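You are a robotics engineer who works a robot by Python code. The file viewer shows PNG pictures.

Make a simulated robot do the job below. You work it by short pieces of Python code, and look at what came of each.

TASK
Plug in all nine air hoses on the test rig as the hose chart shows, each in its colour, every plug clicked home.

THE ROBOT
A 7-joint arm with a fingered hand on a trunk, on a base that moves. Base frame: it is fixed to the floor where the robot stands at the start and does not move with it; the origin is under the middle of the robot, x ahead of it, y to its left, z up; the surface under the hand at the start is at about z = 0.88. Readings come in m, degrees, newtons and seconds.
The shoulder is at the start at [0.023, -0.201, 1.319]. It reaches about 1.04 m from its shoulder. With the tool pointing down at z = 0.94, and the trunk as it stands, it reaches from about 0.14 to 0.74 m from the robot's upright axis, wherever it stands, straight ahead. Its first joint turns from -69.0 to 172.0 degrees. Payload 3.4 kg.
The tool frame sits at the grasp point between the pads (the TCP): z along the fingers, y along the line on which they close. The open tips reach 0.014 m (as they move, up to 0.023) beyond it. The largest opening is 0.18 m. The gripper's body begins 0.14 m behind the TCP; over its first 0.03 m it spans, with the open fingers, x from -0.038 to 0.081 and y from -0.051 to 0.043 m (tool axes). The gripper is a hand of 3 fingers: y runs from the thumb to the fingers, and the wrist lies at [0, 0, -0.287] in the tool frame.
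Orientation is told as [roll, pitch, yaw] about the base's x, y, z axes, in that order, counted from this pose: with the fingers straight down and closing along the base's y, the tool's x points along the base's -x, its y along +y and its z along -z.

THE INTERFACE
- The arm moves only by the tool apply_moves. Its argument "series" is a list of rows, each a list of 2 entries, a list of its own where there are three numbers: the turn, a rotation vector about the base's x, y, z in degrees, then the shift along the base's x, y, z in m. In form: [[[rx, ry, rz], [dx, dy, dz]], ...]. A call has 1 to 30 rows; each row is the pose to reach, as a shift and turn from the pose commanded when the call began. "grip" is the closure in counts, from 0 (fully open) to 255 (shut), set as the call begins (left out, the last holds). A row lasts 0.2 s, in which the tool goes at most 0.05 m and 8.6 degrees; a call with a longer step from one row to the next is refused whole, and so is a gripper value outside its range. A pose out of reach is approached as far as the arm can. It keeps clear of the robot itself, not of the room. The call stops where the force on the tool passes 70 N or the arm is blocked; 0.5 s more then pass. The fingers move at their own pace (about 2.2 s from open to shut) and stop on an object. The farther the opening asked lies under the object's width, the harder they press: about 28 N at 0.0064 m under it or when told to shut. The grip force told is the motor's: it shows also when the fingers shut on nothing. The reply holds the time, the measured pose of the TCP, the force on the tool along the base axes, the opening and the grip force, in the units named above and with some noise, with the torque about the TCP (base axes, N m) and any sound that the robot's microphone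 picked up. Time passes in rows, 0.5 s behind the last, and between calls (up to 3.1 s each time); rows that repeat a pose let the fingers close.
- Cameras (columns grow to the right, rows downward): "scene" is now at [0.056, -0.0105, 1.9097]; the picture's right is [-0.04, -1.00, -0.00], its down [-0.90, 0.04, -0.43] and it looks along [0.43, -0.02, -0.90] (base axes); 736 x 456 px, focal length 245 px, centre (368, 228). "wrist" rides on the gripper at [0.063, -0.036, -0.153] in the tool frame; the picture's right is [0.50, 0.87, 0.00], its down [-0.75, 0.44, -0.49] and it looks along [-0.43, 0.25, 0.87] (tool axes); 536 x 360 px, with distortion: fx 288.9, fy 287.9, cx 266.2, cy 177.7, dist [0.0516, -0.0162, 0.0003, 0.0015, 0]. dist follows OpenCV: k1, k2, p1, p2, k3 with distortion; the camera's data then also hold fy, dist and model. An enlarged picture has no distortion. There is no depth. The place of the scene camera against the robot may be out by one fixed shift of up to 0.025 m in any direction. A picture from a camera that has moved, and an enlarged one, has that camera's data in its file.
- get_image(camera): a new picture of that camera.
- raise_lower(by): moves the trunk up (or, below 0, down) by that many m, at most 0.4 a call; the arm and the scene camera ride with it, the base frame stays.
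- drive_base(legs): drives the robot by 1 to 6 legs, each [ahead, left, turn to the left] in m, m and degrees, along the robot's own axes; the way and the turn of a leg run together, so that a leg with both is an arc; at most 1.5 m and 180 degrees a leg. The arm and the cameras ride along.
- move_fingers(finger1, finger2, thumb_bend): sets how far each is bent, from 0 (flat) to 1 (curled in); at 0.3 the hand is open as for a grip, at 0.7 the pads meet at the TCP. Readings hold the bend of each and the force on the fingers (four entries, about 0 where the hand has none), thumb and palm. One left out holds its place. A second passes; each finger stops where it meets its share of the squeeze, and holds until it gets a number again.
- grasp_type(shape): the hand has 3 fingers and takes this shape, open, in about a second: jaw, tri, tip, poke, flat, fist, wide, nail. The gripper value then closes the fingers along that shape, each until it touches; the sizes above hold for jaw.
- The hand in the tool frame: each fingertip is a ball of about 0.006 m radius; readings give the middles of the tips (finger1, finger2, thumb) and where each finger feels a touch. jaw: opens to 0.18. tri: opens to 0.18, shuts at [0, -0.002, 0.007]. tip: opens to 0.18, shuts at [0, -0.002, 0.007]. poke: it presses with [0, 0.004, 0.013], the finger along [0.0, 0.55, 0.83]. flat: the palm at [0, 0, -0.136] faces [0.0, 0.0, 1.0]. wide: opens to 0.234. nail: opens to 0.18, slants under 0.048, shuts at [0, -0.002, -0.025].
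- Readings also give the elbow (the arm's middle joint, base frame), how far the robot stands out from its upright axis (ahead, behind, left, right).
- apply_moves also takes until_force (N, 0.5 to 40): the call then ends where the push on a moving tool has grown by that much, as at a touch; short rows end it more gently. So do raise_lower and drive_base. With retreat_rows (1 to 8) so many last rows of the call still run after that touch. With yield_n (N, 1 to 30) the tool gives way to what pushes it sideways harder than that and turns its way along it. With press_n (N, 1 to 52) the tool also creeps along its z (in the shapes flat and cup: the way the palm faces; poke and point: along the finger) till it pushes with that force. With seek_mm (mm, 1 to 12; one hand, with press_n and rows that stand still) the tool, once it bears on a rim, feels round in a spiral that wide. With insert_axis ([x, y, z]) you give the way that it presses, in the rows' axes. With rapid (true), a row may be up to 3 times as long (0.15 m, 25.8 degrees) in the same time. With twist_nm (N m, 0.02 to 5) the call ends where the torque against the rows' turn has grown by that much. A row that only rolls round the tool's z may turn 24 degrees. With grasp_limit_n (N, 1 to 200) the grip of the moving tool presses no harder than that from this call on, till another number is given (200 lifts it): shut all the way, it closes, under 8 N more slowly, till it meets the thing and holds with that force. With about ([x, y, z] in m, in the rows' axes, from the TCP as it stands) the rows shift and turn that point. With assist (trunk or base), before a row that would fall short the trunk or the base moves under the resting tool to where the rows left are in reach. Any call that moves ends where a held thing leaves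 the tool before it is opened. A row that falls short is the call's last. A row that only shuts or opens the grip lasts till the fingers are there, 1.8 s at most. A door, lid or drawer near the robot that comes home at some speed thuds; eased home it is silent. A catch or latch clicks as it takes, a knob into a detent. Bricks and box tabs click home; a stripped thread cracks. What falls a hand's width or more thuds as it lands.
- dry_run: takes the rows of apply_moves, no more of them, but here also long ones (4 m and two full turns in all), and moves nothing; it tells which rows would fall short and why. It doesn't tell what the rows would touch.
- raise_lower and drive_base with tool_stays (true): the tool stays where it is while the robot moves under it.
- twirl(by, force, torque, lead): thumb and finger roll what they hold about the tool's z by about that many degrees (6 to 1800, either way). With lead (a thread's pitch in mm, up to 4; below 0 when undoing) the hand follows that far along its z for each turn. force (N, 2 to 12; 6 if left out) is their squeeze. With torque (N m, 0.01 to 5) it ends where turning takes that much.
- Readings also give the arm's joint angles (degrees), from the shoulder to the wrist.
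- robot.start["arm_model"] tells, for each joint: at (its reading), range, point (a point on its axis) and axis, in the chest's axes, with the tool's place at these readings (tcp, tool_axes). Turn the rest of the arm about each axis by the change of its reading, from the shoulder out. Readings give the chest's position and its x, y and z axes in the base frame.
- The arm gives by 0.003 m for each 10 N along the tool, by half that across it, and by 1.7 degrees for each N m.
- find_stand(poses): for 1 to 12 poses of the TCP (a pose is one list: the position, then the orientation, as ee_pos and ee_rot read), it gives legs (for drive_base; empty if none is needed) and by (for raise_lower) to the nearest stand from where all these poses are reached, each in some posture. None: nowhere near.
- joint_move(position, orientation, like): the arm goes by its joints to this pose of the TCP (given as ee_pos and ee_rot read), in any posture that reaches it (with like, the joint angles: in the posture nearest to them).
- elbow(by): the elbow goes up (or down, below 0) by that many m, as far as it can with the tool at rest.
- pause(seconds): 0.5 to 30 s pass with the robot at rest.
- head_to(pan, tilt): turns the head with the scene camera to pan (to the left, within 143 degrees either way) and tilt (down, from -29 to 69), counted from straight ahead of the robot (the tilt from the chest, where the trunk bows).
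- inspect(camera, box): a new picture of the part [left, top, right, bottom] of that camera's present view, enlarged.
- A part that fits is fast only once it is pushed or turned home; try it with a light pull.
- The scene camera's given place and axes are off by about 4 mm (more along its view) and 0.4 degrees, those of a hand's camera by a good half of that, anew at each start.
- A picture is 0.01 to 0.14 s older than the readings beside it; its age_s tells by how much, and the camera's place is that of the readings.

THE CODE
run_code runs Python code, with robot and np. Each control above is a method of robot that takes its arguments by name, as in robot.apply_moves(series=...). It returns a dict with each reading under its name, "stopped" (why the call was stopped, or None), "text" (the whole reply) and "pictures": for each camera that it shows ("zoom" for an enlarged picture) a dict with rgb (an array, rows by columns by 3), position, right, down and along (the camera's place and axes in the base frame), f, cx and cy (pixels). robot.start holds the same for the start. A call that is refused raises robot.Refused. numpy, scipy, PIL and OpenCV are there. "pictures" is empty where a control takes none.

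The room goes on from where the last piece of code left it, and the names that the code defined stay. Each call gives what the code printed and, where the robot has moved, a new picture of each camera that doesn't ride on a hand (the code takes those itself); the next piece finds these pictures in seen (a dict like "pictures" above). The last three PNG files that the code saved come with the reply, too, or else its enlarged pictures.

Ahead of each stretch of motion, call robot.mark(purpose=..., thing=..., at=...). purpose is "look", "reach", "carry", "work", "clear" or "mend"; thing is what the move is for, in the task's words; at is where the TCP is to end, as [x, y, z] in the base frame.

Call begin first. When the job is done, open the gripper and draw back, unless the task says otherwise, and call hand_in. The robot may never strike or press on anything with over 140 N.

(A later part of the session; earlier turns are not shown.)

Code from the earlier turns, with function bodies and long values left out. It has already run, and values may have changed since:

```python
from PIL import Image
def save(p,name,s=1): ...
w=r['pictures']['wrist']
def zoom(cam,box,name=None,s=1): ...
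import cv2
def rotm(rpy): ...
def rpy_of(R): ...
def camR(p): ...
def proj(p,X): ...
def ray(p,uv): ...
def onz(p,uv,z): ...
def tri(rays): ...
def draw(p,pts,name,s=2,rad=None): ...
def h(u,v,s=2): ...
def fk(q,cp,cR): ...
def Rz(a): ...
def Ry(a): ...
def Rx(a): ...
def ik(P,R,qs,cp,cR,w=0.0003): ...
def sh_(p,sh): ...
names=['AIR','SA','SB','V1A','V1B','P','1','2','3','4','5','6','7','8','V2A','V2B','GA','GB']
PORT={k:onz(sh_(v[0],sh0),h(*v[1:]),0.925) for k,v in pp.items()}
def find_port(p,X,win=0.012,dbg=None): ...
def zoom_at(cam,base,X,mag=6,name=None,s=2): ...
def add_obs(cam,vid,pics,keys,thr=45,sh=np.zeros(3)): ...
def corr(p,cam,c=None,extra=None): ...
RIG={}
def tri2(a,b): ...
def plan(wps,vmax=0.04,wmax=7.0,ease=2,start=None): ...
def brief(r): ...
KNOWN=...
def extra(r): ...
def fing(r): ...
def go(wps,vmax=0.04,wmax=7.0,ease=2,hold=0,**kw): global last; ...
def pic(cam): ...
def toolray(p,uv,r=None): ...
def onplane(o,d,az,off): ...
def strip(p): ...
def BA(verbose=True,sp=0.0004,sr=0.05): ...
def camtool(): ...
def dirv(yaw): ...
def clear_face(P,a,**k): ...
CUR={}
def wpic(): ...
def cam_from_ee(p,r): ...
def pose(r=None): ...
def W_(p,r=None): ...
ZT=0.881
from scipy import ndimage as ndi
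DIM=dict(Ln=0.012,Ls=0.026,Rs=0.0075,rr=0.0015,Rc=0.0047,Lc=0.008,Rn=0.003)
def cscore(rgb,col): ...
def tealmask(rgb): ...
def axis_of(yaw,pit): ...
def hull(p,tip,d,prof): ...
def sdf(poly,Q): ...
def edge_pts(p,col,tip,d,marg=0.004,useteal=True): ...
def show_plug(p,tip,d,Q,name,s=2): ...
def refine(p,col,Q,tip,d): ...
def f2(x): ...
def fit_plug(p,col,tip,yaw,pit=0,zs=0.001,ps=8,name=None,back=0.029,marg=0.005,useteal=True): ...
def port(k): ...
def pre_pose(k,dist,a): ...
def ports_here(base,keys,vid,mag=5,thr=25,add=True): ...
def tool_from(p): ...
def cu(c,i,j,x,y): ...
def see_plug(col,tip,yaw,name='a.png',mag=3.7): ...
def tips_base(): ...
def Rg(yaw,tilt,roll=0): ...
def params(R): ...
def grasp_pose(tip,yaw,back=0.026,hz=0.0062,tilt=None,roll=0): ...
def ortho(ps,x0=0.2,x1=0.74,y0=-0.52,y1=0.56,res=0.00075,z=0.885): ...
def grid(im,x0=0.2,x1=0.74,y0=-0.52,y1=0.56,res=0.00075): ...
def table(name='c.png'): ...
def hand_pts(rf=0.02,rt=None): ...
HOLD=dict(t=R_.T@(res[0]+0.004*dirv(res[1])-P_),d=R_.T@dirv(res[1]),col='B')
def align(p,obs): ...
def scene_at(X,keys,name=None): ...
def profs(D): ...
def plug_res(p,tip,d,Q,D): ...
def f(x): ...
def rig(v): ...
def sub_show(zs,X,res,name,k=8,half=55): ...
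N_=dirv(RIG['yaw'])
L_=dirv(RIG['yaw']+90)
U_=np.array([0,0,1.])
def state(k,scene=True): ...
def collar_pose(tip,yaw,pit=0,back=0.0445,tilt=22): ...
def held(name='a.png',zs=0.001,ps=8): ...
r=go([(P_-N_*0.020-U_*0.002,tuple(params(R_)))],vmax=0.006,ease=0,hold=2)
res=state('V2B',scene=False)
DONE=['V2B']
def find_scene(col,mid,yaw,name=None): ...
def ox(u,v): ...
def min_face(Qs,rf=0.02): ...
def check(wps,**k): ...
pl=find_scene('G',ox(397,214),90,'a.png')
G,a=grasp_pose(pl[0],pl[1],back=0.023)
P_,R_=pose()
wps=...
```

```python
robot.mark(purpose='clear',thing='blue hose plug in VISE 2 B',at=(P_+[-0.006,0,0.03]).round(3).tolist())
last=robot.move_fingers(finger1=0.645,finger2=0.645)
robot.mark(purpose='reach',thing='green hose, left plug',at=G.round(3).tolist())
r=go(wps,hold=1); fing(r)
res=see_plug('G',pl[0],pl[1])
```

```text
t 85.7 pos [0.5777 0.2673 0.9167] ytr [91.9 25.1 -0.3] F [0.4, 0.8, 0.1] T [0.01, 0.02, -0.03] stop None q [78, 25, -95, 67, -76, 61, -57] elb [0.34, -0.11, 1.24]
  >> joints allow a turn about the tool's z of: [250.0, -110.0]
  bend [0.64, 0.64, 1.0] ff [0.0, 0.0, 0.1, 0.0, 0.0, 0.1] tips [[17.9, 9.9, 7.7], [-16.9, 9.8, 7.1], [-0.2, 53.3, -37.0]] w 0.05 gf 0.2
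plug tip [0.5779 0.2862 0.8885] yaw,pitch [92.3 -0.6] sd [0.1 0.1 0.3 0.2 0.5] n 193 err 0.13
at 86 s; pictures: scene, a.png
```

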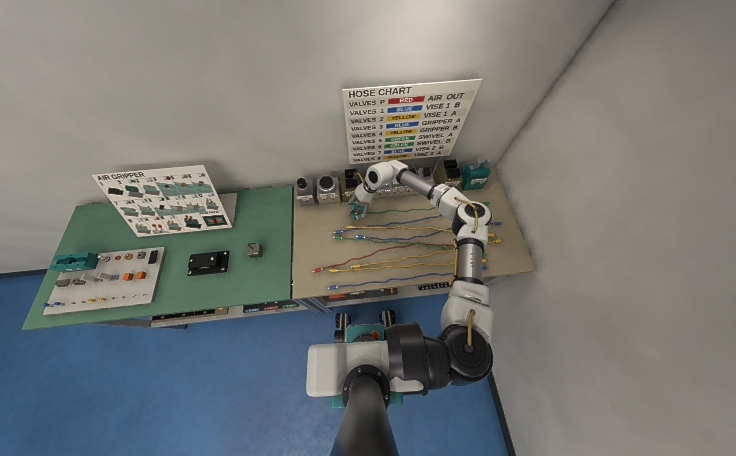

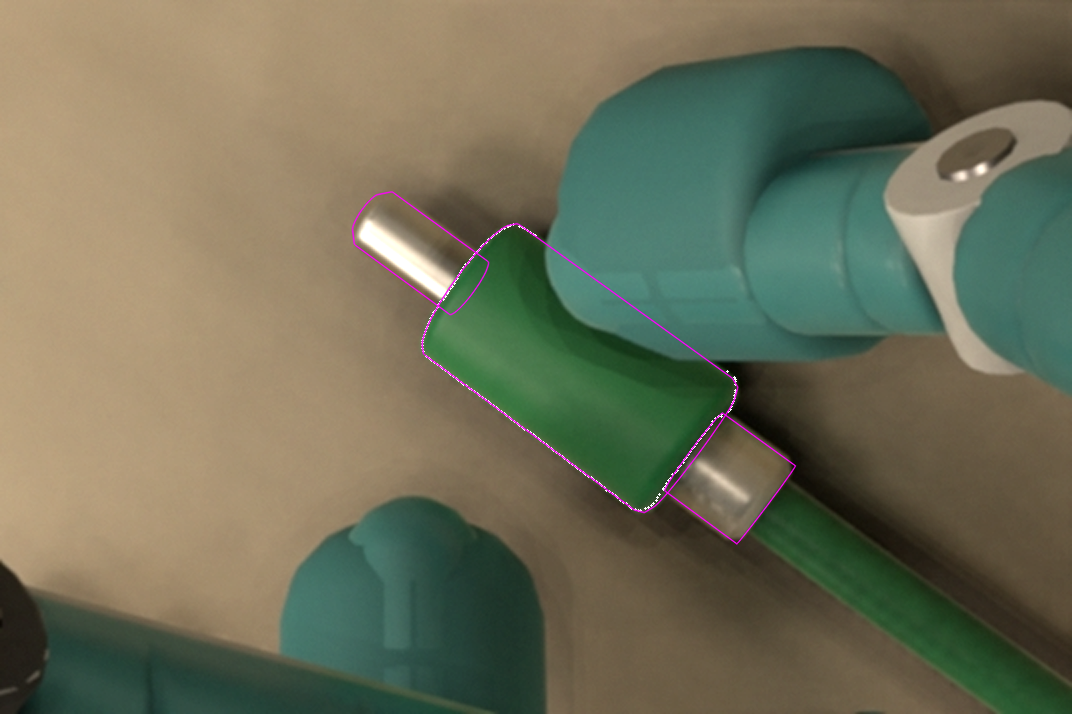

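```python
def pinch(res,col,num=0.69,back=0.023,F=5,name='a.png'):
    global last,HOLD
    G,a=grasp_pose(res[0],res[1],back=back)
    r=go([(G+[0,0,0.009],a),(G+[0,0,-0.005],a)],vmax=0.0035,ease=0,until_force=F); print('  tip heights',((tips_base()[:2,2]-ZT)*1e3).round(1),last['finger forces'][:2])
    hh=(tips_base()[:2,2]-ZT)
    if hh.max()>0.0095: print('TOO HIGH'); fing(last); return None
    last=robot.move_fingers(finger1=num,finger2=num); fing(last); extra(last); print('  tip heights',((tips_base()[:2,2]-ZT)*1e3).round(1))
    P_,R_=pose(); HOLD=dict(t=R_.T@(res[0]+0.003*dirv(res[1])-P_),d=R_.T@dirv(res[1]),col=col); out=held(name=name,zs=0.0015); ballinfo(); return out
def ballinfo():
    T=np.array(last['fingertips'])[:2]; m=T.mean(0); s=(HOLD['t']-m)@HOLD['d']; off=m-(HOLD['t']-s*HOLD['d']); P_,R_=pose()
    print('  pinch %.1f mm behind tip, balls %.1f mm above the axis'%(s*1e3,(R_@off)[2]*1e3))
out=pinch(res,'G')
```

```text
t 88.1 pos [0.5787 0.2673 0.8999] ytr [92.7 25.2 -0.1] F [-0.6, 1.7, 4.1] T [-0.03, 0.01, 0.0] stop stopped in row 8: the force on the tool changed by as much as was asked; the commanded pose now lies on the row's line, as far along as the tool got q [76, 25, -94, 65, -76, 60, -60] elb [0.34, -0.11, 1.23]
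  >> touch: [[0.016, 0.0149, 0.0149], [-0.0153, 0.0143, 0.0144], -]
  >> joints allow a turn about the tool's z of: [240.0, -110.0]
  >> stopped in row 8: the force on the tool changed by as much as was asked; the commanded pose now lies on the row's line, as far along as the tool got
  tip heights [6.9 6.7] [1.9, 2.3]
  bend [0.67, 0.67, 1.0] ff [3.7, 3.2, 0.1, 0.0, 0.0, 0.0] tips [[12.1, 5.3, 9.1], [-11.9, 4.5, 9.2], [-0.2, 53.3, -37.0]] w 0.054 gf 3.8
  >> mean force: [0.3, -0.27, 1.75]
  >> touch: [[0.0078, 0.0053, 0.0107], [-0.0079, 0.0048, 0.0102], -]
  tip heights [7.5 7.9]
plug tip [0.5779 0.2913 0.8892] yaw,pitch [91.1  0.5] sd [0.1 0.1 0.3 0.3 0.7] n 172 err 0.3
  in hand [  0.8 -17.4  19.2] mid [0.1 6.2 8.3] rel yaw -1.5
  pinch 24.5 mm behind tip, balls -0.2 mm above the axis
at 89 s; pictures: scene, a.png
```

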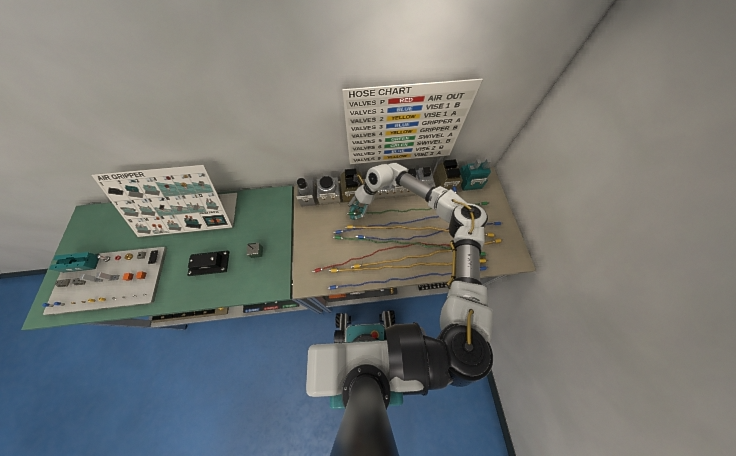

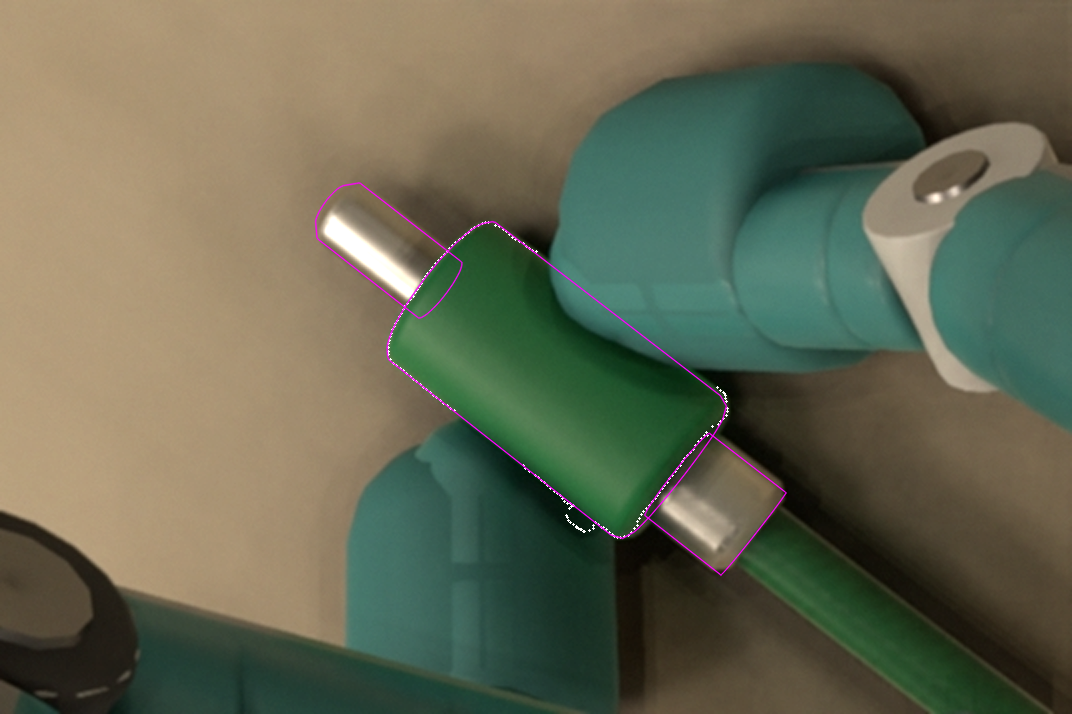

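```python
last=robot.move_fingers(finger1=0.69,finger2=0.69); fing(last); extra(last); out=held(zs=0.0015); ballinfo()
```

```text
bend [0.67, 0.67, 1.0] ff [13.2, 13.2, 0.0, 0.0, 0.0, 0.0] tips [[10.2, 5.3, 8.8], [-12.7, 6.4, 7.6], [-0.2, 53.3, -37.0]] w 0.0517 gf 14.0
  >> mean force: [0.21, 0.34, 1.08]
  >> touch: [[0.0073, 0.0067, 0.0088], [-0.0083, 0.0058, 0.0091], -]
plug tip [0.5769 0.2896 0.8894] yaw,pitch [91.5  1. ] sd [0.1 0.1 0.3 0.3 0.6] n 138 err 0.25
  in hand [ -0.4 -15.9  18.2] mid [-0.9  7.8  7.5] rel yaw -1.1
  pinch 23.9 mm behind tip, balls 0.2 mm above the axis
at 90 s; pictures: scene, a.png
```

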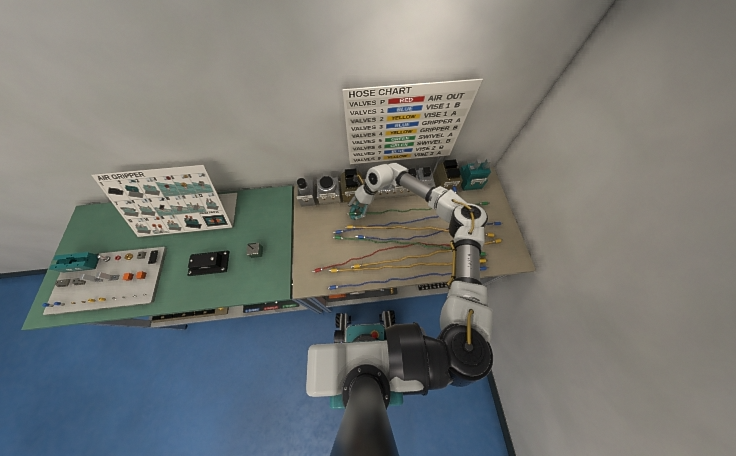

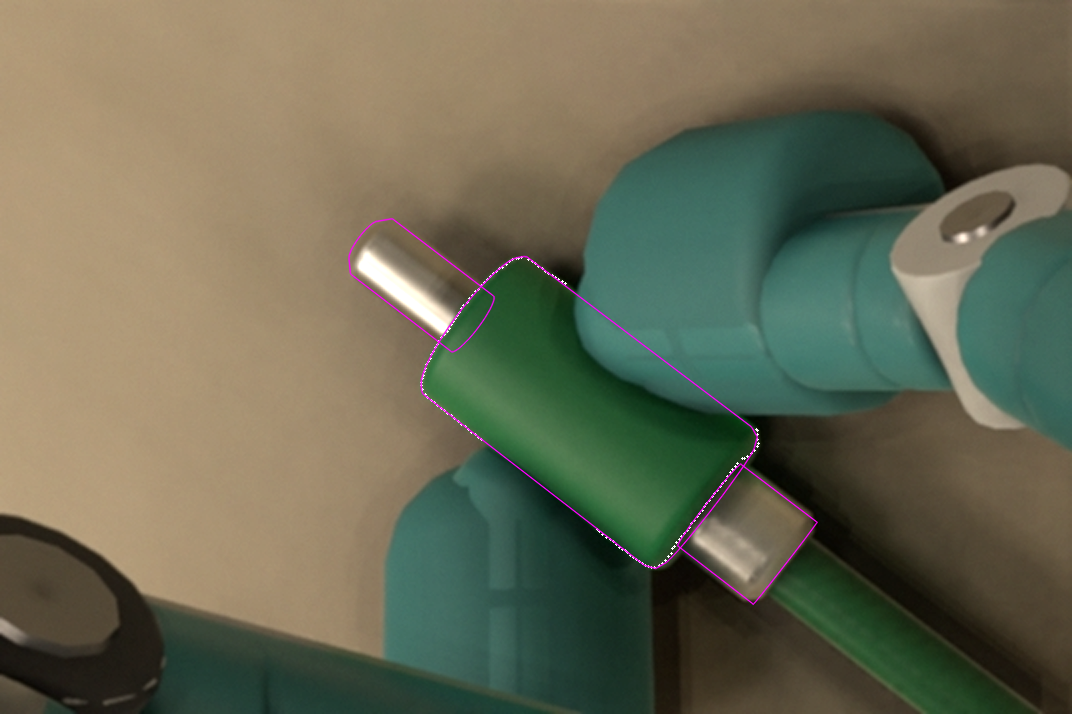

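```python
P_,R_=pose()
end=np.array([0.548,0.522,0.9005])
wps=[(P_+[-0.008,0.02,0.016],(95,25,0)),(np.array([0.55,0.47,0.918]),(95,25,0)),(end+[0,0.002,0.006],(94,25,0)),(end,(94,25,0))]
check(wps,vmax=0.03)
robot.mark(purpose='carry',thing='green hose, out from under the blue hose',at=end.round(3).tolist())
r=go(wps,vmax=0.03); fing(r)
out=held(zs=0.0015); ballinfo(); im=table('c.png')
```

```text
12 rows; face room 11 mm; every row is in reach

t 92.9 pos [0.5494 0.5202 0.898 ] ytr [94.  24.9 -0.4] F [0.9, -0.2, 0.2] T [0.0, 0.0, 0.0] stop None q [76, -8, -95, 40, -78, 60, -52] elb [0.35, 0.11, 1.22]
  >> touch: [[0.0074, 0.008, 0.009], [-0.0076, 0.0077, 0.0089], -]
  >> joints allow a turn about the tool's z of: [230.0, -120.0]
  bend [0.67, 0.67, 1.0] ff [13.3, 12.8, 0.1, 0.1, 0.1, 0.0] tips [[10.0, 8.2, 7.6], [-12.5, 8.0, 7.6], [-0.2, 53.3, -37.0]] w 0.0506 gf 12.5
plug tip [0.5478 0.5406 0.8871] yaw,pitch [92.9  0.2] sd [0.1 0.1 0.3 0.3 0.6] n 118 err 0.15
  in hand [ -0.2 -13.9  18.5] mid [-0.7  9.7  7.6] rel yaw -1.1
  pinch 24.6 mm behind tip, balls 0.7 mm above the axis
at 93 s; pictures: scene, a.png, c.png
```

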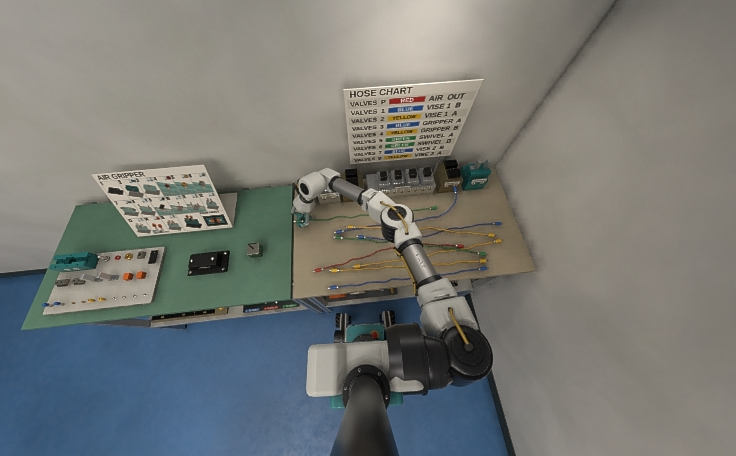

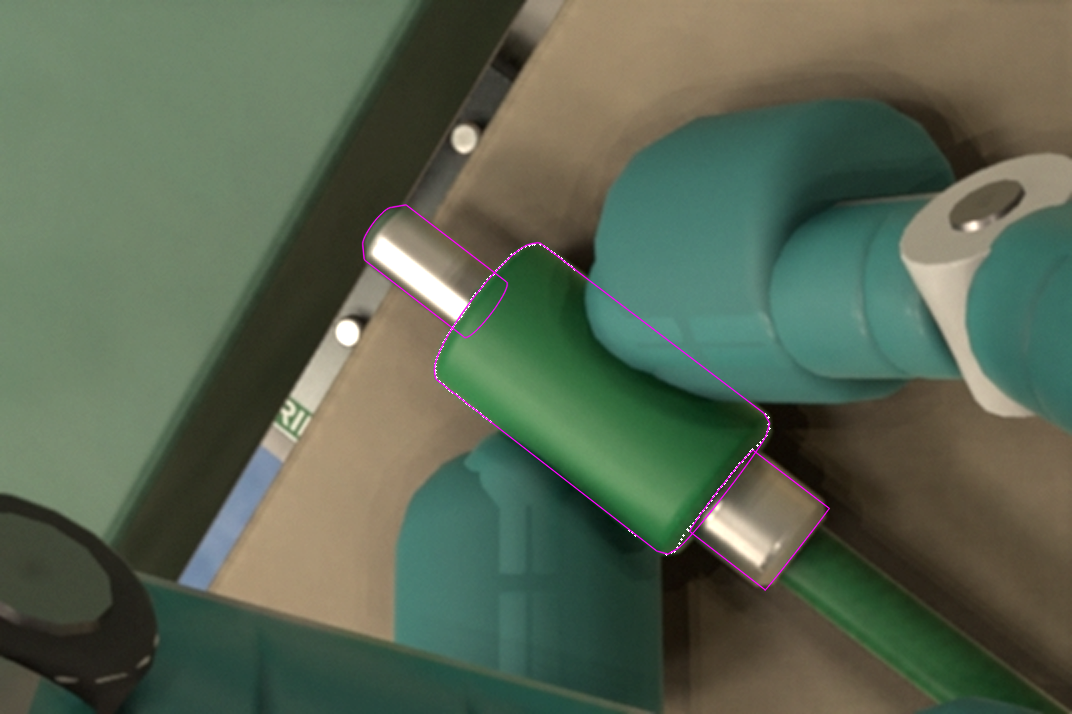

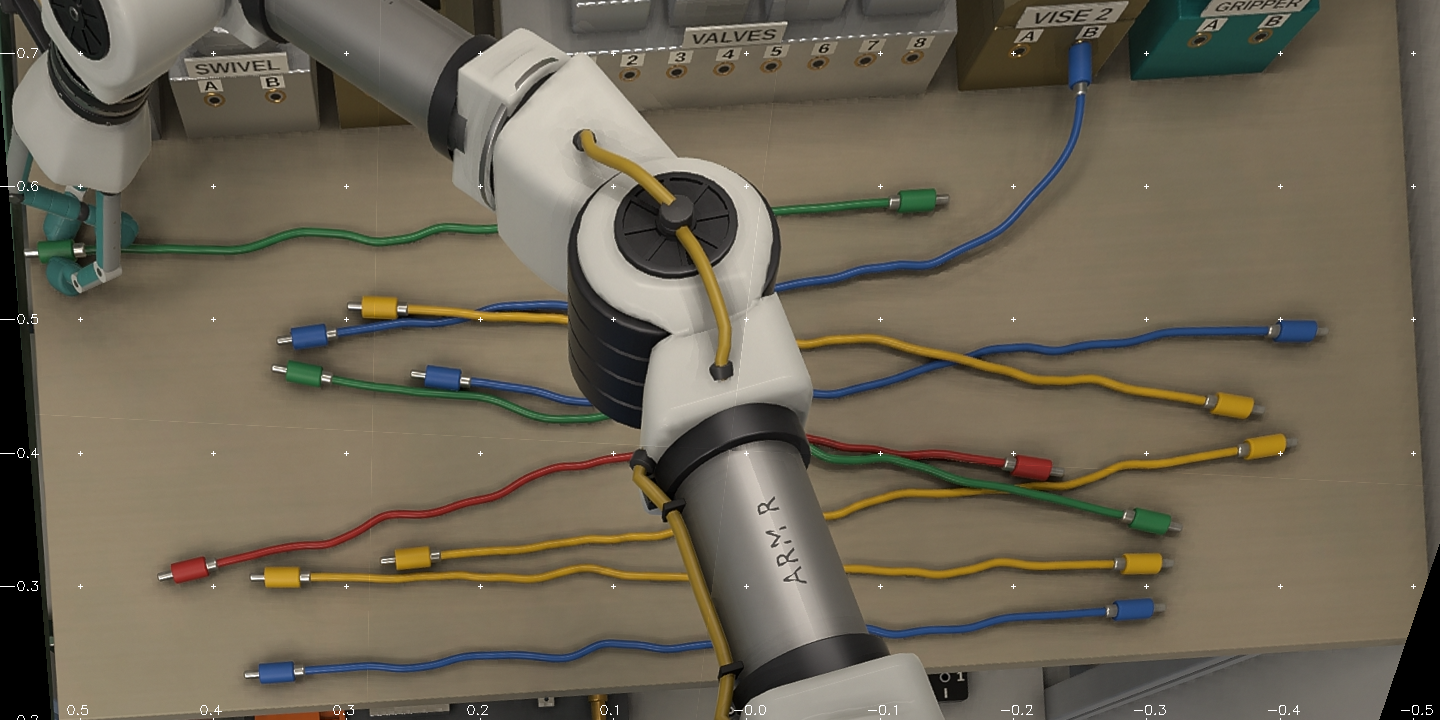

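```python
pl=find_scene('G',ox(917,201),-87)
G,a=grasp_pose(pl[0],pl[1],back=0.023); P_,R_=pose()
wps=[(P_+[-0.004,-0.004,0.035],(92,25,0)),(np.array([0.52,0.2,1.0]),(0,22,0)),(G+[-0.012,0.015,0.055],(-80,25,0)),(G+[0,0,0.02],a)]
check(wps,wmax=8.2)
robot.mark(purpose='clear',thing='green hose, left plug',at=wps[0][0].round(3).tolist())
last=robot.move_fingers(finger1=0.645,finger2=0.645)
rows,Qs=plan(wps,wmax=8.2)
robot.mark(purpose='reach',thing='green hose, right plug',at=G.round(3).tolist())
r=go(wps,wmax=8.2,hold=1 if len(rows)<30 else 0)
res=see_plug('G',pl[0],pl[1])
```

```text
plug tip [ 0.589  -0.15    0.8883] yaw,pitch [-86.4  -0.1] sd [0.1 0.1 0.1 0.3 0.2] n 287 err 0.83
25 rows; face room 24 mm; would fall short: row 25 (row 25: joint 3 at its end (1 is at the shoulder); short by 0.006 m and 125.0 degrees; another posture of the arm reaches the last pose; with assist the robot looks for a place from which the rows are in reach)

t 100.1 pos [ 0.5854 -0.1295  0.9192] ytr [-86.4  24.7  -0.2] F [0.0, 0.7, -0.7] T [0.02, -0.01, -0.01] stop None q [93, 39, -115, 70, -102, 81, 122] elb [0.31, -0.19, 1.33]
  >> joints allow a turn about the tool's z of: [50.0, -290.0]
plug tip [ 0.5912 -0.1526  0.8882] yaw,pitch [-86.3  -0.5] sd [0.1 0.1 0.3 0.2 0.5] n 255 err 0.17
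at 100 s; pictures: scene, a.png
```

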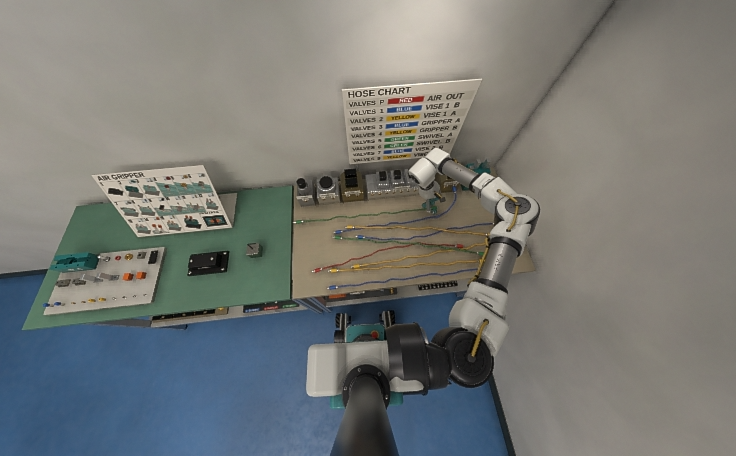

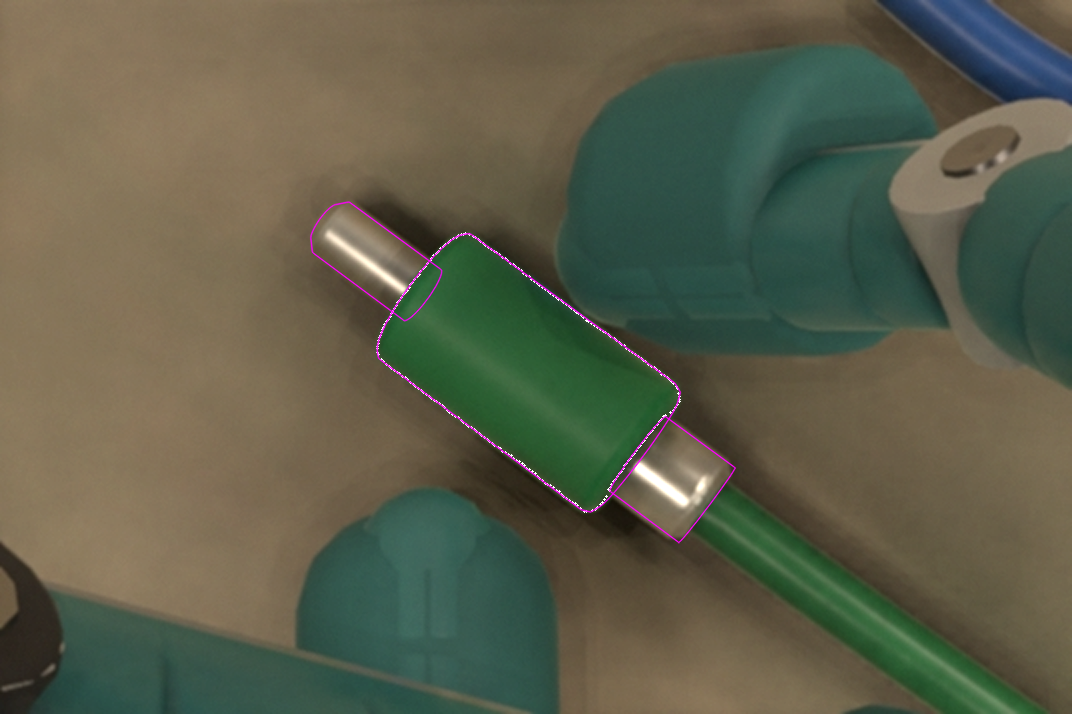

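```python
def check(wps,**k):
    rows,Qs=plan(wps,**k); t=robot.dry_run(series=rows)['text'].split('fingertips')[0].strip(); fr=min_face(Qs); print(len(rows),'rows; face room',fr,'mm;',t); return t.startswith('every')
def pinch(res,col,num=0.695,back=0.0235,F=5,name='a.png',tilt=None):
    global last,HOLD
    G,a=grasp_pose(res[0],res[1],back=back,tilt=tilt)
    r=go([(G+[0,0,0.009],a),(G+[0,0,-0.005],a)],vmax=0.0035,ease=0,until_force=F); hh=(tips_base()[:2,2]-ZT); print('  tip heights',(hh*1e3).round(1),last['finger forces'][:2])
    if hh.max()>0.0092: print('TOO HIGH'); fing(last); return None
    last=robot.move_fingers(finger1=0.68,finger2=0.68); print('  first',last['finger forces'][:2])
    last=robot.move_fingers(finger1=num,finger2=num); fing(last); print('  tip heights',((tips_base()[:2,2]-ZT)*1e3).round(1))
    P_,R_=pose(); HOLD=dict(t=R_.T@(res[0]+0.003*dirv(res[1])-P_),d=R_.T@dirv(res[1]),col=col); out=held(name=name,zs=0.0015); ballinfo(); return out
def extra(r):
    for l in r['text'].split('\n'):
        if l.split(':')[0] not in KNOWN and not l.startswith(('joints allow','touch','stopped in')): print('  >>',l)
def brief(r):
    p,R=pose(r); print('t',r['t'],'pos',p.round(4),'ytr',params(R).round(1),'F',r['force'],'stop',(r['stopped'] or '')[:60],'q',np.round(r['joint angles']).astype(int).tolist(),'elb',np.round(r['elbow'],2).tolist())
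out=pinch(res,'G')
if out is not None and min(last['finger forces'][:2])>8:
    P_,R_=pose(); Pp,ap=pre_pose('6',0.015,(10,24,0))
    wps=[(P_+[-0.006,0.004,0.025],(-80,25,0)),(np.array([0.56,-0.085,0.937]),(-42,25,0)),(np.array([0.585,-0.052,0.937]),(-2,24,0)),(Pp,ap)]
    if check(wps,vmax=0.025,wmax=6):
        robot.mark(purpose='carry',thing='green hose plug to VALVES 6',at=(Pp+N_*0.027).round(3).tolist())
        r=go(wps,vmax=0.025,wmax=6,hold=1); fing(r)
        if r['stopped'] is None: res=state('6'); ballinfo()
```

```text
t 102.5 pos [ 0.5933 -0.1341  0.8993] ytr [-86.4  25.1  -0.2] F [-0.2, -1.5, 4.9] stop stopped in row 9: the force on the tool changed by as much a q [91, 37, -115, 67, -103, 80, 121] elb [0.31, -0.18, 1.32]
  tip heights [5.4 6.3] [2.5, 3.3]
  first [4.0, 4.1]
  bend [0.68, 0.65, 1.0] ff [9.7, 12.3, 0.1, 0.1, 0.0, 0.0] tips [[7.5, 6.7, 6.7], [-13.3, 9.6, 7.6], [-0.2, 53.3, -37.0]] w 0.0499 gf 10.9
  tip heights [9.4 7.3]
plug tip [ 0.5988 -0.1529  0.8889] yaw,pitch [-81.7   0.1] sd [0.1 0.1 0.3 0.3 0.5] n 127 err 0.21
  in hand [ -4.4 -13.1  17.5] mid [-2.2 10.4  6.6] rel yaw 4.7
  pinch 23.7 mm behind tip, balls 0.5 mm above the axis
19 rows; face room 22 mm; every row is in reach
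t 108.8 pos [ 0.6333 -0.0514  0.9348] ytr [10.1 23.9  0.4] F [0.5, -0.2, -0.2] stop  q [96, 52, -116, 84, -95, 46, 26] elb [0.25, -0.26, 1.34]
  bend [0.69, 0.65, 1.0] ff [9.9, 9.5, 0.0, 0.0, 0.1, 0.0] tips [[6.4, 6.9, 6.1], [-14.5, 10.7, 9.4], [-0.2, 53.3, -37.0]] w 0.0502 gf 9.6
plug tip [ 0.6527 -0.0445  0.9259] yaw,pitch [12.2  6.4] sd [0.1 0.2 0.3 0.4 0.7] n 112 err 0.18
  in hand [ -3.3 -14.9  16.4] mid [-2.4  9.9  8.5] rel yaw 2.1
to port (fwd,left,up) [14.2  1.3  0.3] yaw err 8.7
scene shift px [0.2 1.3] 3
  pinch 25.2 mm behind tip, balls 1.1 mm above the axis
at 111 s; pictures: scene, a.png, b.png
```

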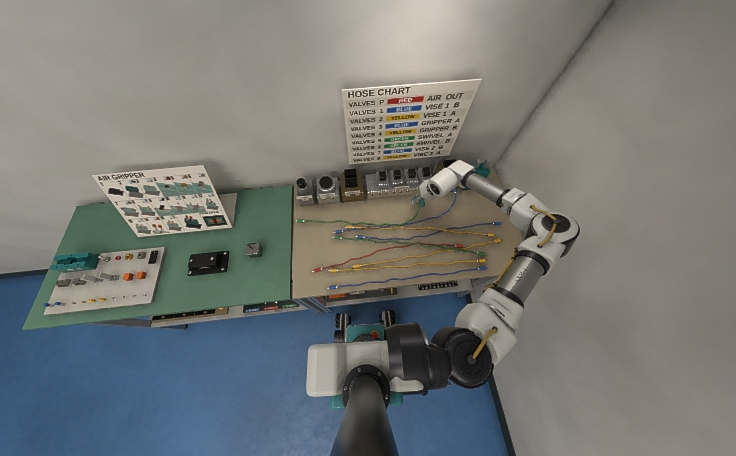

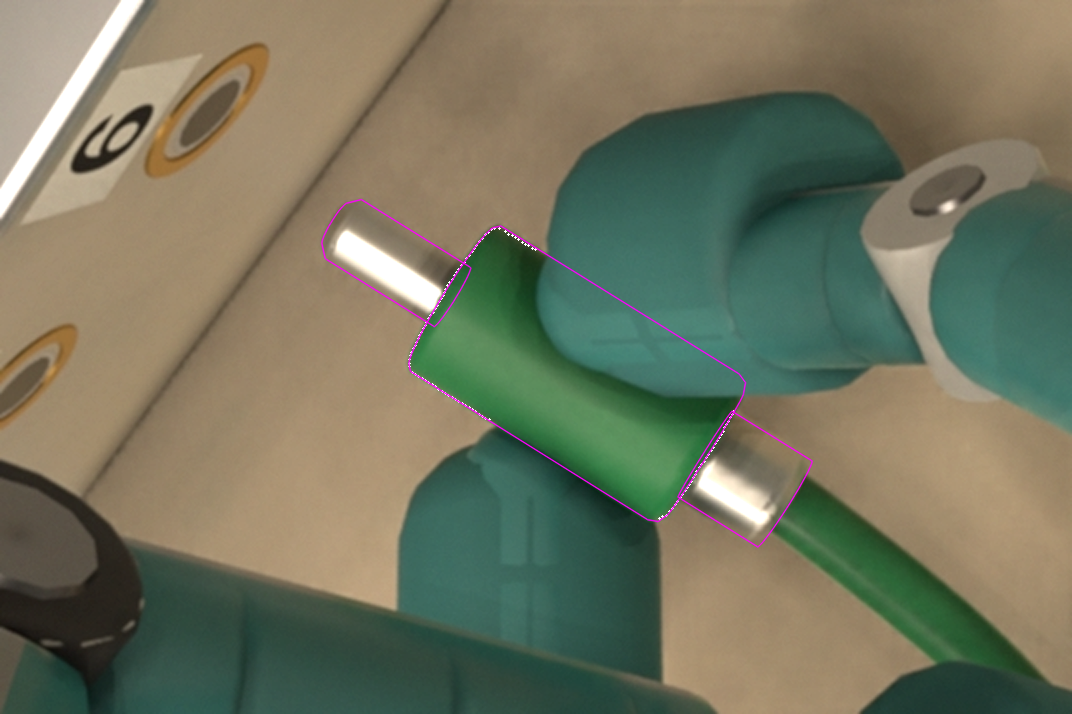

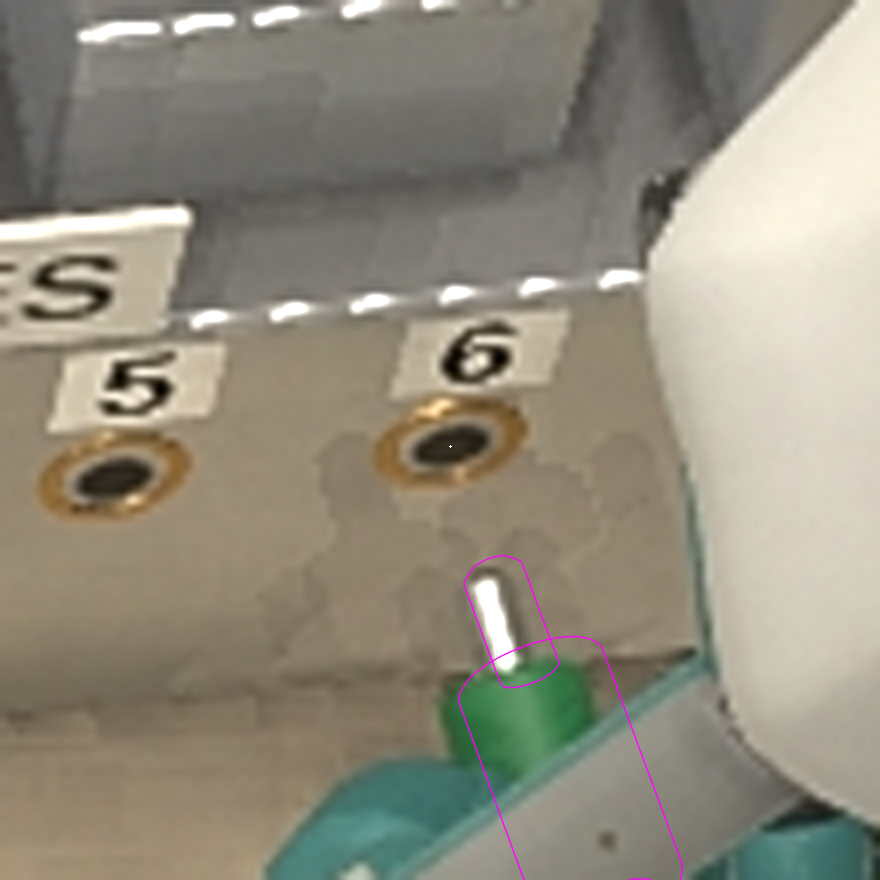

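```python
def find_ring(p,X,win=0.004):
    uv=proj(p,X)[0]; px=p['f']/((X-p['position'])@p['along']); c=p['rgb'].astype(np.float32); img=cv2.GaussianBlur((c[...,0]-0.5*c[...,1]-0.5*c[...,2])/(c.mean(-1)+25),(0,0),0.7)
    th=np.linspace(0,2*np.pi,48,endpoint=False); C=np.outer(np.cos(th),L_)+np.outer(np.sin(th),U_)
    rings=[proj(p,X+C*r_) for r_ in (0.0059,0.0069,0.0042,0.0088)]; H,Wd=img.shape
    if rings[3][:,0].min()<0 or rings[3][:,1].min()<0 or rings[3][:,0].max()>Wd or rings[3][:,1].max()>H: return None
    def sc(D):
        v=[ndi.map_coordinates(img,[r_[None,:,1]+D[:,1:2],r_[None,:,0]+D[:,0:1]],order=1,mode='nearest') for r_ in rings]
        return np.clip((v[0]+v[1])/2-(v[2]+v[3])/2,-0.15,0.3).mean(1)
    g=np.arange(-win*px,win*px,max(0.25,px*0.00015)); D=np.array(np.meshgrid(g,g)).reshape(2,-1).T; s=sc(D); d=D[s.argmax()]
    g=np.linspace(-1.5,1.5,21); D=d+np.array(np.meshgrid(g,g)).reshape(2,-1).T; s=sc(D); return uv+D[s.argmax()],s.max(),px
def crop(z,X,half=55,k=4):
    u,v=proj(z,X)[0].astype(int); u0,v0=max(u-half,0),max(v-half,0); sub=dict(z); sub['rgb']=cv2.resize(z['rgb'][v0:v0+2*half,u0:u0+2*half],None,fx=k,fy=k,interpolation=cv2.INTER_CUBIC); sub['f']=z['f']*k; sub['cx']=(z['cx']-u0+.5)*k-.5; sub['cy']=(z['cy']-v0+.5)*k-.5; return sub
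def measure(k,name='a.png',scene=True):
    P_,R_=pose(); d=R_@HOLD['d']; t=P_+R_@HOLD['t']; col=HOLD['col']
    z=W_(zoom_at('wrist',W_(w),t-0.012*d,3.2)); o=find_ring(z,port(k))
    if o is not None and o[1]>0.05:
        z,dd=align(z,[(port(k),o[0])]); print('  ring shift mm',(dd/o[2]*1e3).round(1),'score',round(o[1],2))
    else: print('  ring not found',None if o is None else o[1])
    CUR['z']=z; t,y,pt=fit_plug(z,col,t,np.degrees(np.arctan2(d[1],d[0])),np.degrees(np.arcsin(d[2])),zs=0.003,back=0.026)
    Q,px=edge_pts(z,col,t,axis_of(y,pt),marg=0.002); Q=refine(z,col,Q,t,axis_of(y,pt)); ims=[]
    e=(t-z['position'])/np.linalg.norm(t-z['position']); dz=None
    if scene:
        i=names.index(k); zs=scene_at(port(k),[n for n in names[max(0,i-2):i+3] if n not in DONE and (n!=k or (port(k)-t)@N_>0.008)]); sub=crop(zs,t-0.005*d,half=45,k=4)
        m=cv2.GaussianBlur(cscore(sub['rgb'],col),(0,0),1)>0; Hh=hull(sub,t,axis_of(y,pt),profs(DIM)[0]); spx=sub['f']/((t-sub['position'])@sub['along'])
        vv,uu=np.nonzero(m); M=np.c_[uu,vv].astype(float); u_=proj(sub,np.array([t,t-0.012*d])); ax=(u_[0]-u_[1])/np.linalg.norm(u_[0]-u_[1])
        M=M[(sdf(Hh,M)<0.005*spx)&((M-proj(sub,t-0.024*d)[0])@ax>0)]
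        if len(M)>400:
            ds=np.arange(-0.006,0.0061,0.0002); cost=[]
            for s_ in ds:
                v=sdf(hull(sub,t+e*s_,axis_of(y,pt),profs(DIM)[0]),M)/spx*1e3; cost.append(np.mean(np.maximum(v+0.9,0)**2))
            cost=np.array(cost); ok=ds[cost<cost.min()+0.004]; dz=ok.mean(); print('  scene: along ray %.1f mm (range %.1f..%.1f), n %d'%(dz*1e3,ok.min()*1e3,ok.max()*1e3,len(M)))
            if np.ptp(ok)<0.003 and abs(dz)<0.005: t=t+e*dz*0.8
        ims.append(show_plug(crop(zs,t-0.005*d,half=44,k=8),t,axis_of(y,pt),proj(crop(zs,t-0.005*d,half=44,k=8),port(k)),'tmp.png',1))
    th=np.linspace(0,6.28,40); ring=proj(z,port(k)+0.0075*(np.outer(np.cos(th),L_)+np.outer(np.sin(th),U_)))
    im=show_plug(z,t,axis_of(y,pt),np.vstack([Q,ring]),'tmp.png'); import os; os.remove('tmp.png')
    if ims: pad=np.zeros((im.shape[0],ims[0].shape[1],3),np.uint8); hh=min(im.shape[0],ims[0].shape[0]); pad[:hh]=ims[0][:hh]; im=np.hstack([im,pad])
    Image.fromarray(im).save(name)
    HOLD['t']=R_.T@(t-P_); HOLD['d']=R_.T@axis_of(y,pt); v=rig(port(k)-t)*1e3
    print('  => to port (fwd,left,up)',v.round(1),'yaw err %.1f pitch %.1f'%(y-RIG['yaw'],pt)); return t,y,pt
res=measure('6')
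```

```text
ring shift mm [-0.3 -1.3] score 0.24
plug tip [ 0.6535 -0.0447  0.9217] yaw,pitch [8.9 9.2] sd [0.  0.3 0.5 0.5 0.8] n 126 err 0.18
scene shift px [0.1 1.3] 3
  scene: along ray 0.6 mm (range 0.2..1.0), n 2358
  => to port (fwd,left,up) [13.3  1.4  5. ] yaw err 5.4 pitch 9.2
at 111 s; pictures: a.png
```

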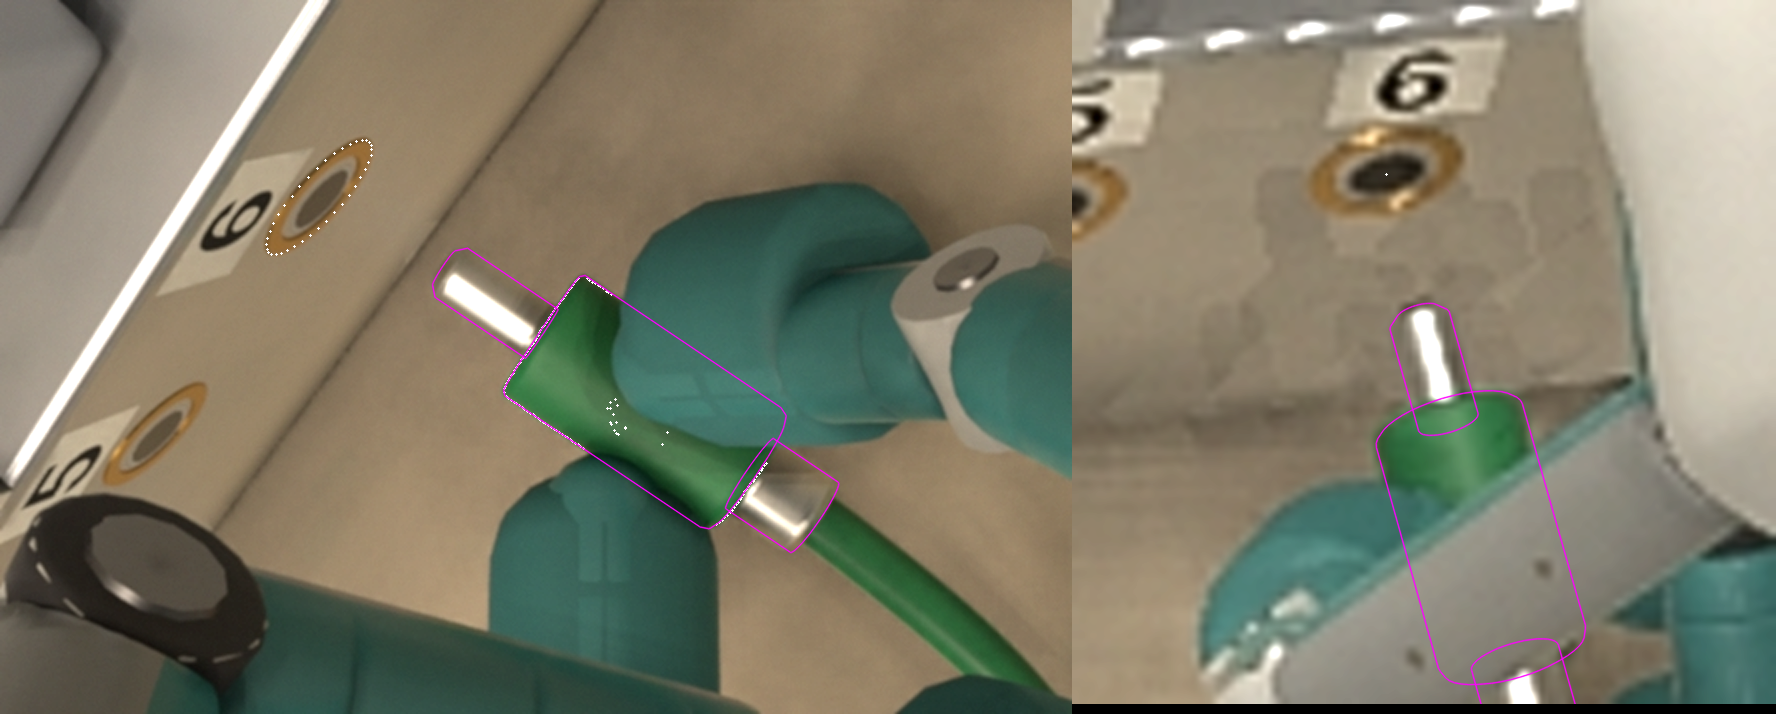

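```python
P_,R_=pose()
end=np.array([0.598,-0.062,0.9075])
robot.mark(purpose='mend',thing='green hose plug creeping out of the pinch',at=end.round(3).tolist())
r=go([(end,(0,25,0))],vmax=0.03,ease=0); fing(r)
w13=pic('wrist'); save(w13,'a.png',2)
```

```text
t 112.9 pos [ 0.5972 -0.0616  0.9063] ytr [-0.1 25.2  0.1] F [-0.6, -0.6, -0.6] stop stopped in row 2: the held thing left the tool; the commande q [96, 54, -119, 92, -108, 46, 49] elb [0.24, -0.27, 1.34]
  bend [0.7, 0.72, 1.0] ff [0.0, 0.0, 0.1, 0.0, 0.0, 0.0] tips [[7.1, 1.0, 7.3], [4.9, 10.6, 4.1], [-0.2, 53.3, -37.0]] w 0.0541 gf 0.2
at 113 s; pictures: scene, a.png
```

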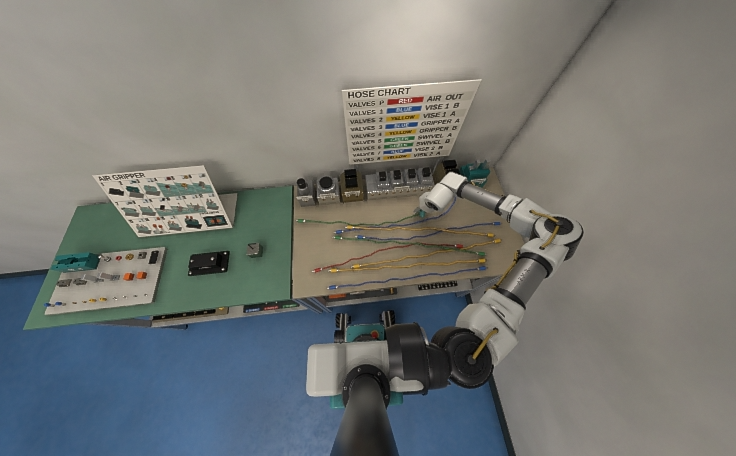

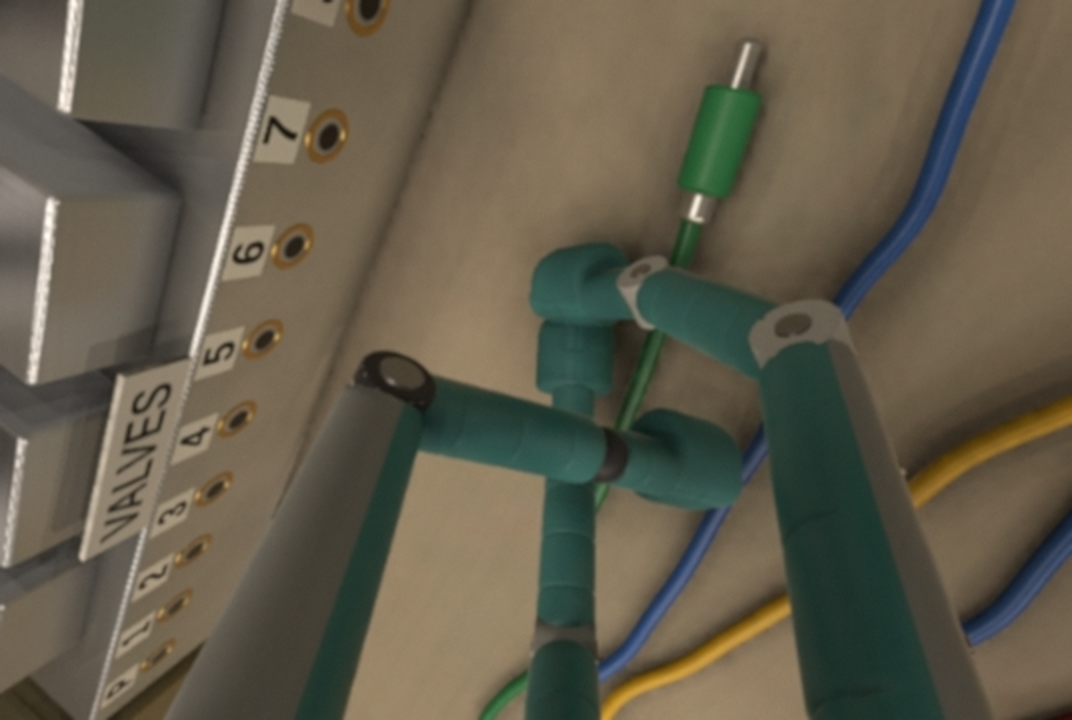

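```python
q=W_(w13); zA=ZT+0.0074; t_=onz(q,h(751,42),zA); b_=onz(q,h(694,222),zA); yw=np.degrees(np.arctan2(*(t_-b_)[1::-1])); print(t_,yw)
TILT=28
G,a=grasp_pose(t_,yw,back=0.0245); P_,R_=pose()
wps=[((P_+G)/2+[0,0,0.03],((yw+0)/2,26,0)),(G+[0,0,0.02],a)]
robot.mark(purpose='mend',thing='green hose plug that slipped',at=G.round(3).tolist())
last=robot.move_fingers(finger1=0.645,finger2=0.645); fing(last)
if check(wps,wmax=8):
    r=go(wps,wmax=8,hold=1,grasp_limit_n=8); fing(r)
    res=see_plug('G',t_,yw)
```

```text
[ 0.59323227 -0.15030459  0.8884    ] -70.7054653336035
  bend [0.64, 0.64, 1.0] ff [0.0, 0.0, 0.0, 0.1, 0.0, 0.0] tips [[17.1, 9.3, 6.5], [-17.1, 9.9, 6.6], [-0.2, 53.3, -37.0]] w 0.0499 gf 0.0
11 rows; face room 44 mm; every row is in reach
t 116.4 pos [ 0.5865 -0.1286  0.9177] ytr [-70.4  28.1  -0.4] F [0.4, 0.2, 0.3] stop  q [94, 41, -116, 79, -110, 78, 115] elb [0.3, -0.2, 1.34]
  bend [0.64, 0.64, 1.0] ff [0.0, 0.0, 0.0, 0.1, 0.0, 0.0] tips [[17.1, 9.3, 6.5], [-17.1, 9.9, 6.6], [-0.2, 53.3, -37.0]] w 0.0499 gf 0.1
plug tip [ 0.5938 -0.1504  0.8884] yaw,pitch [-70.8  -0.6] sd [0.1 0.1 0.3 0.2 0.5] n 199 err 0.12
at 116 s; pictures: scene, a.png
```

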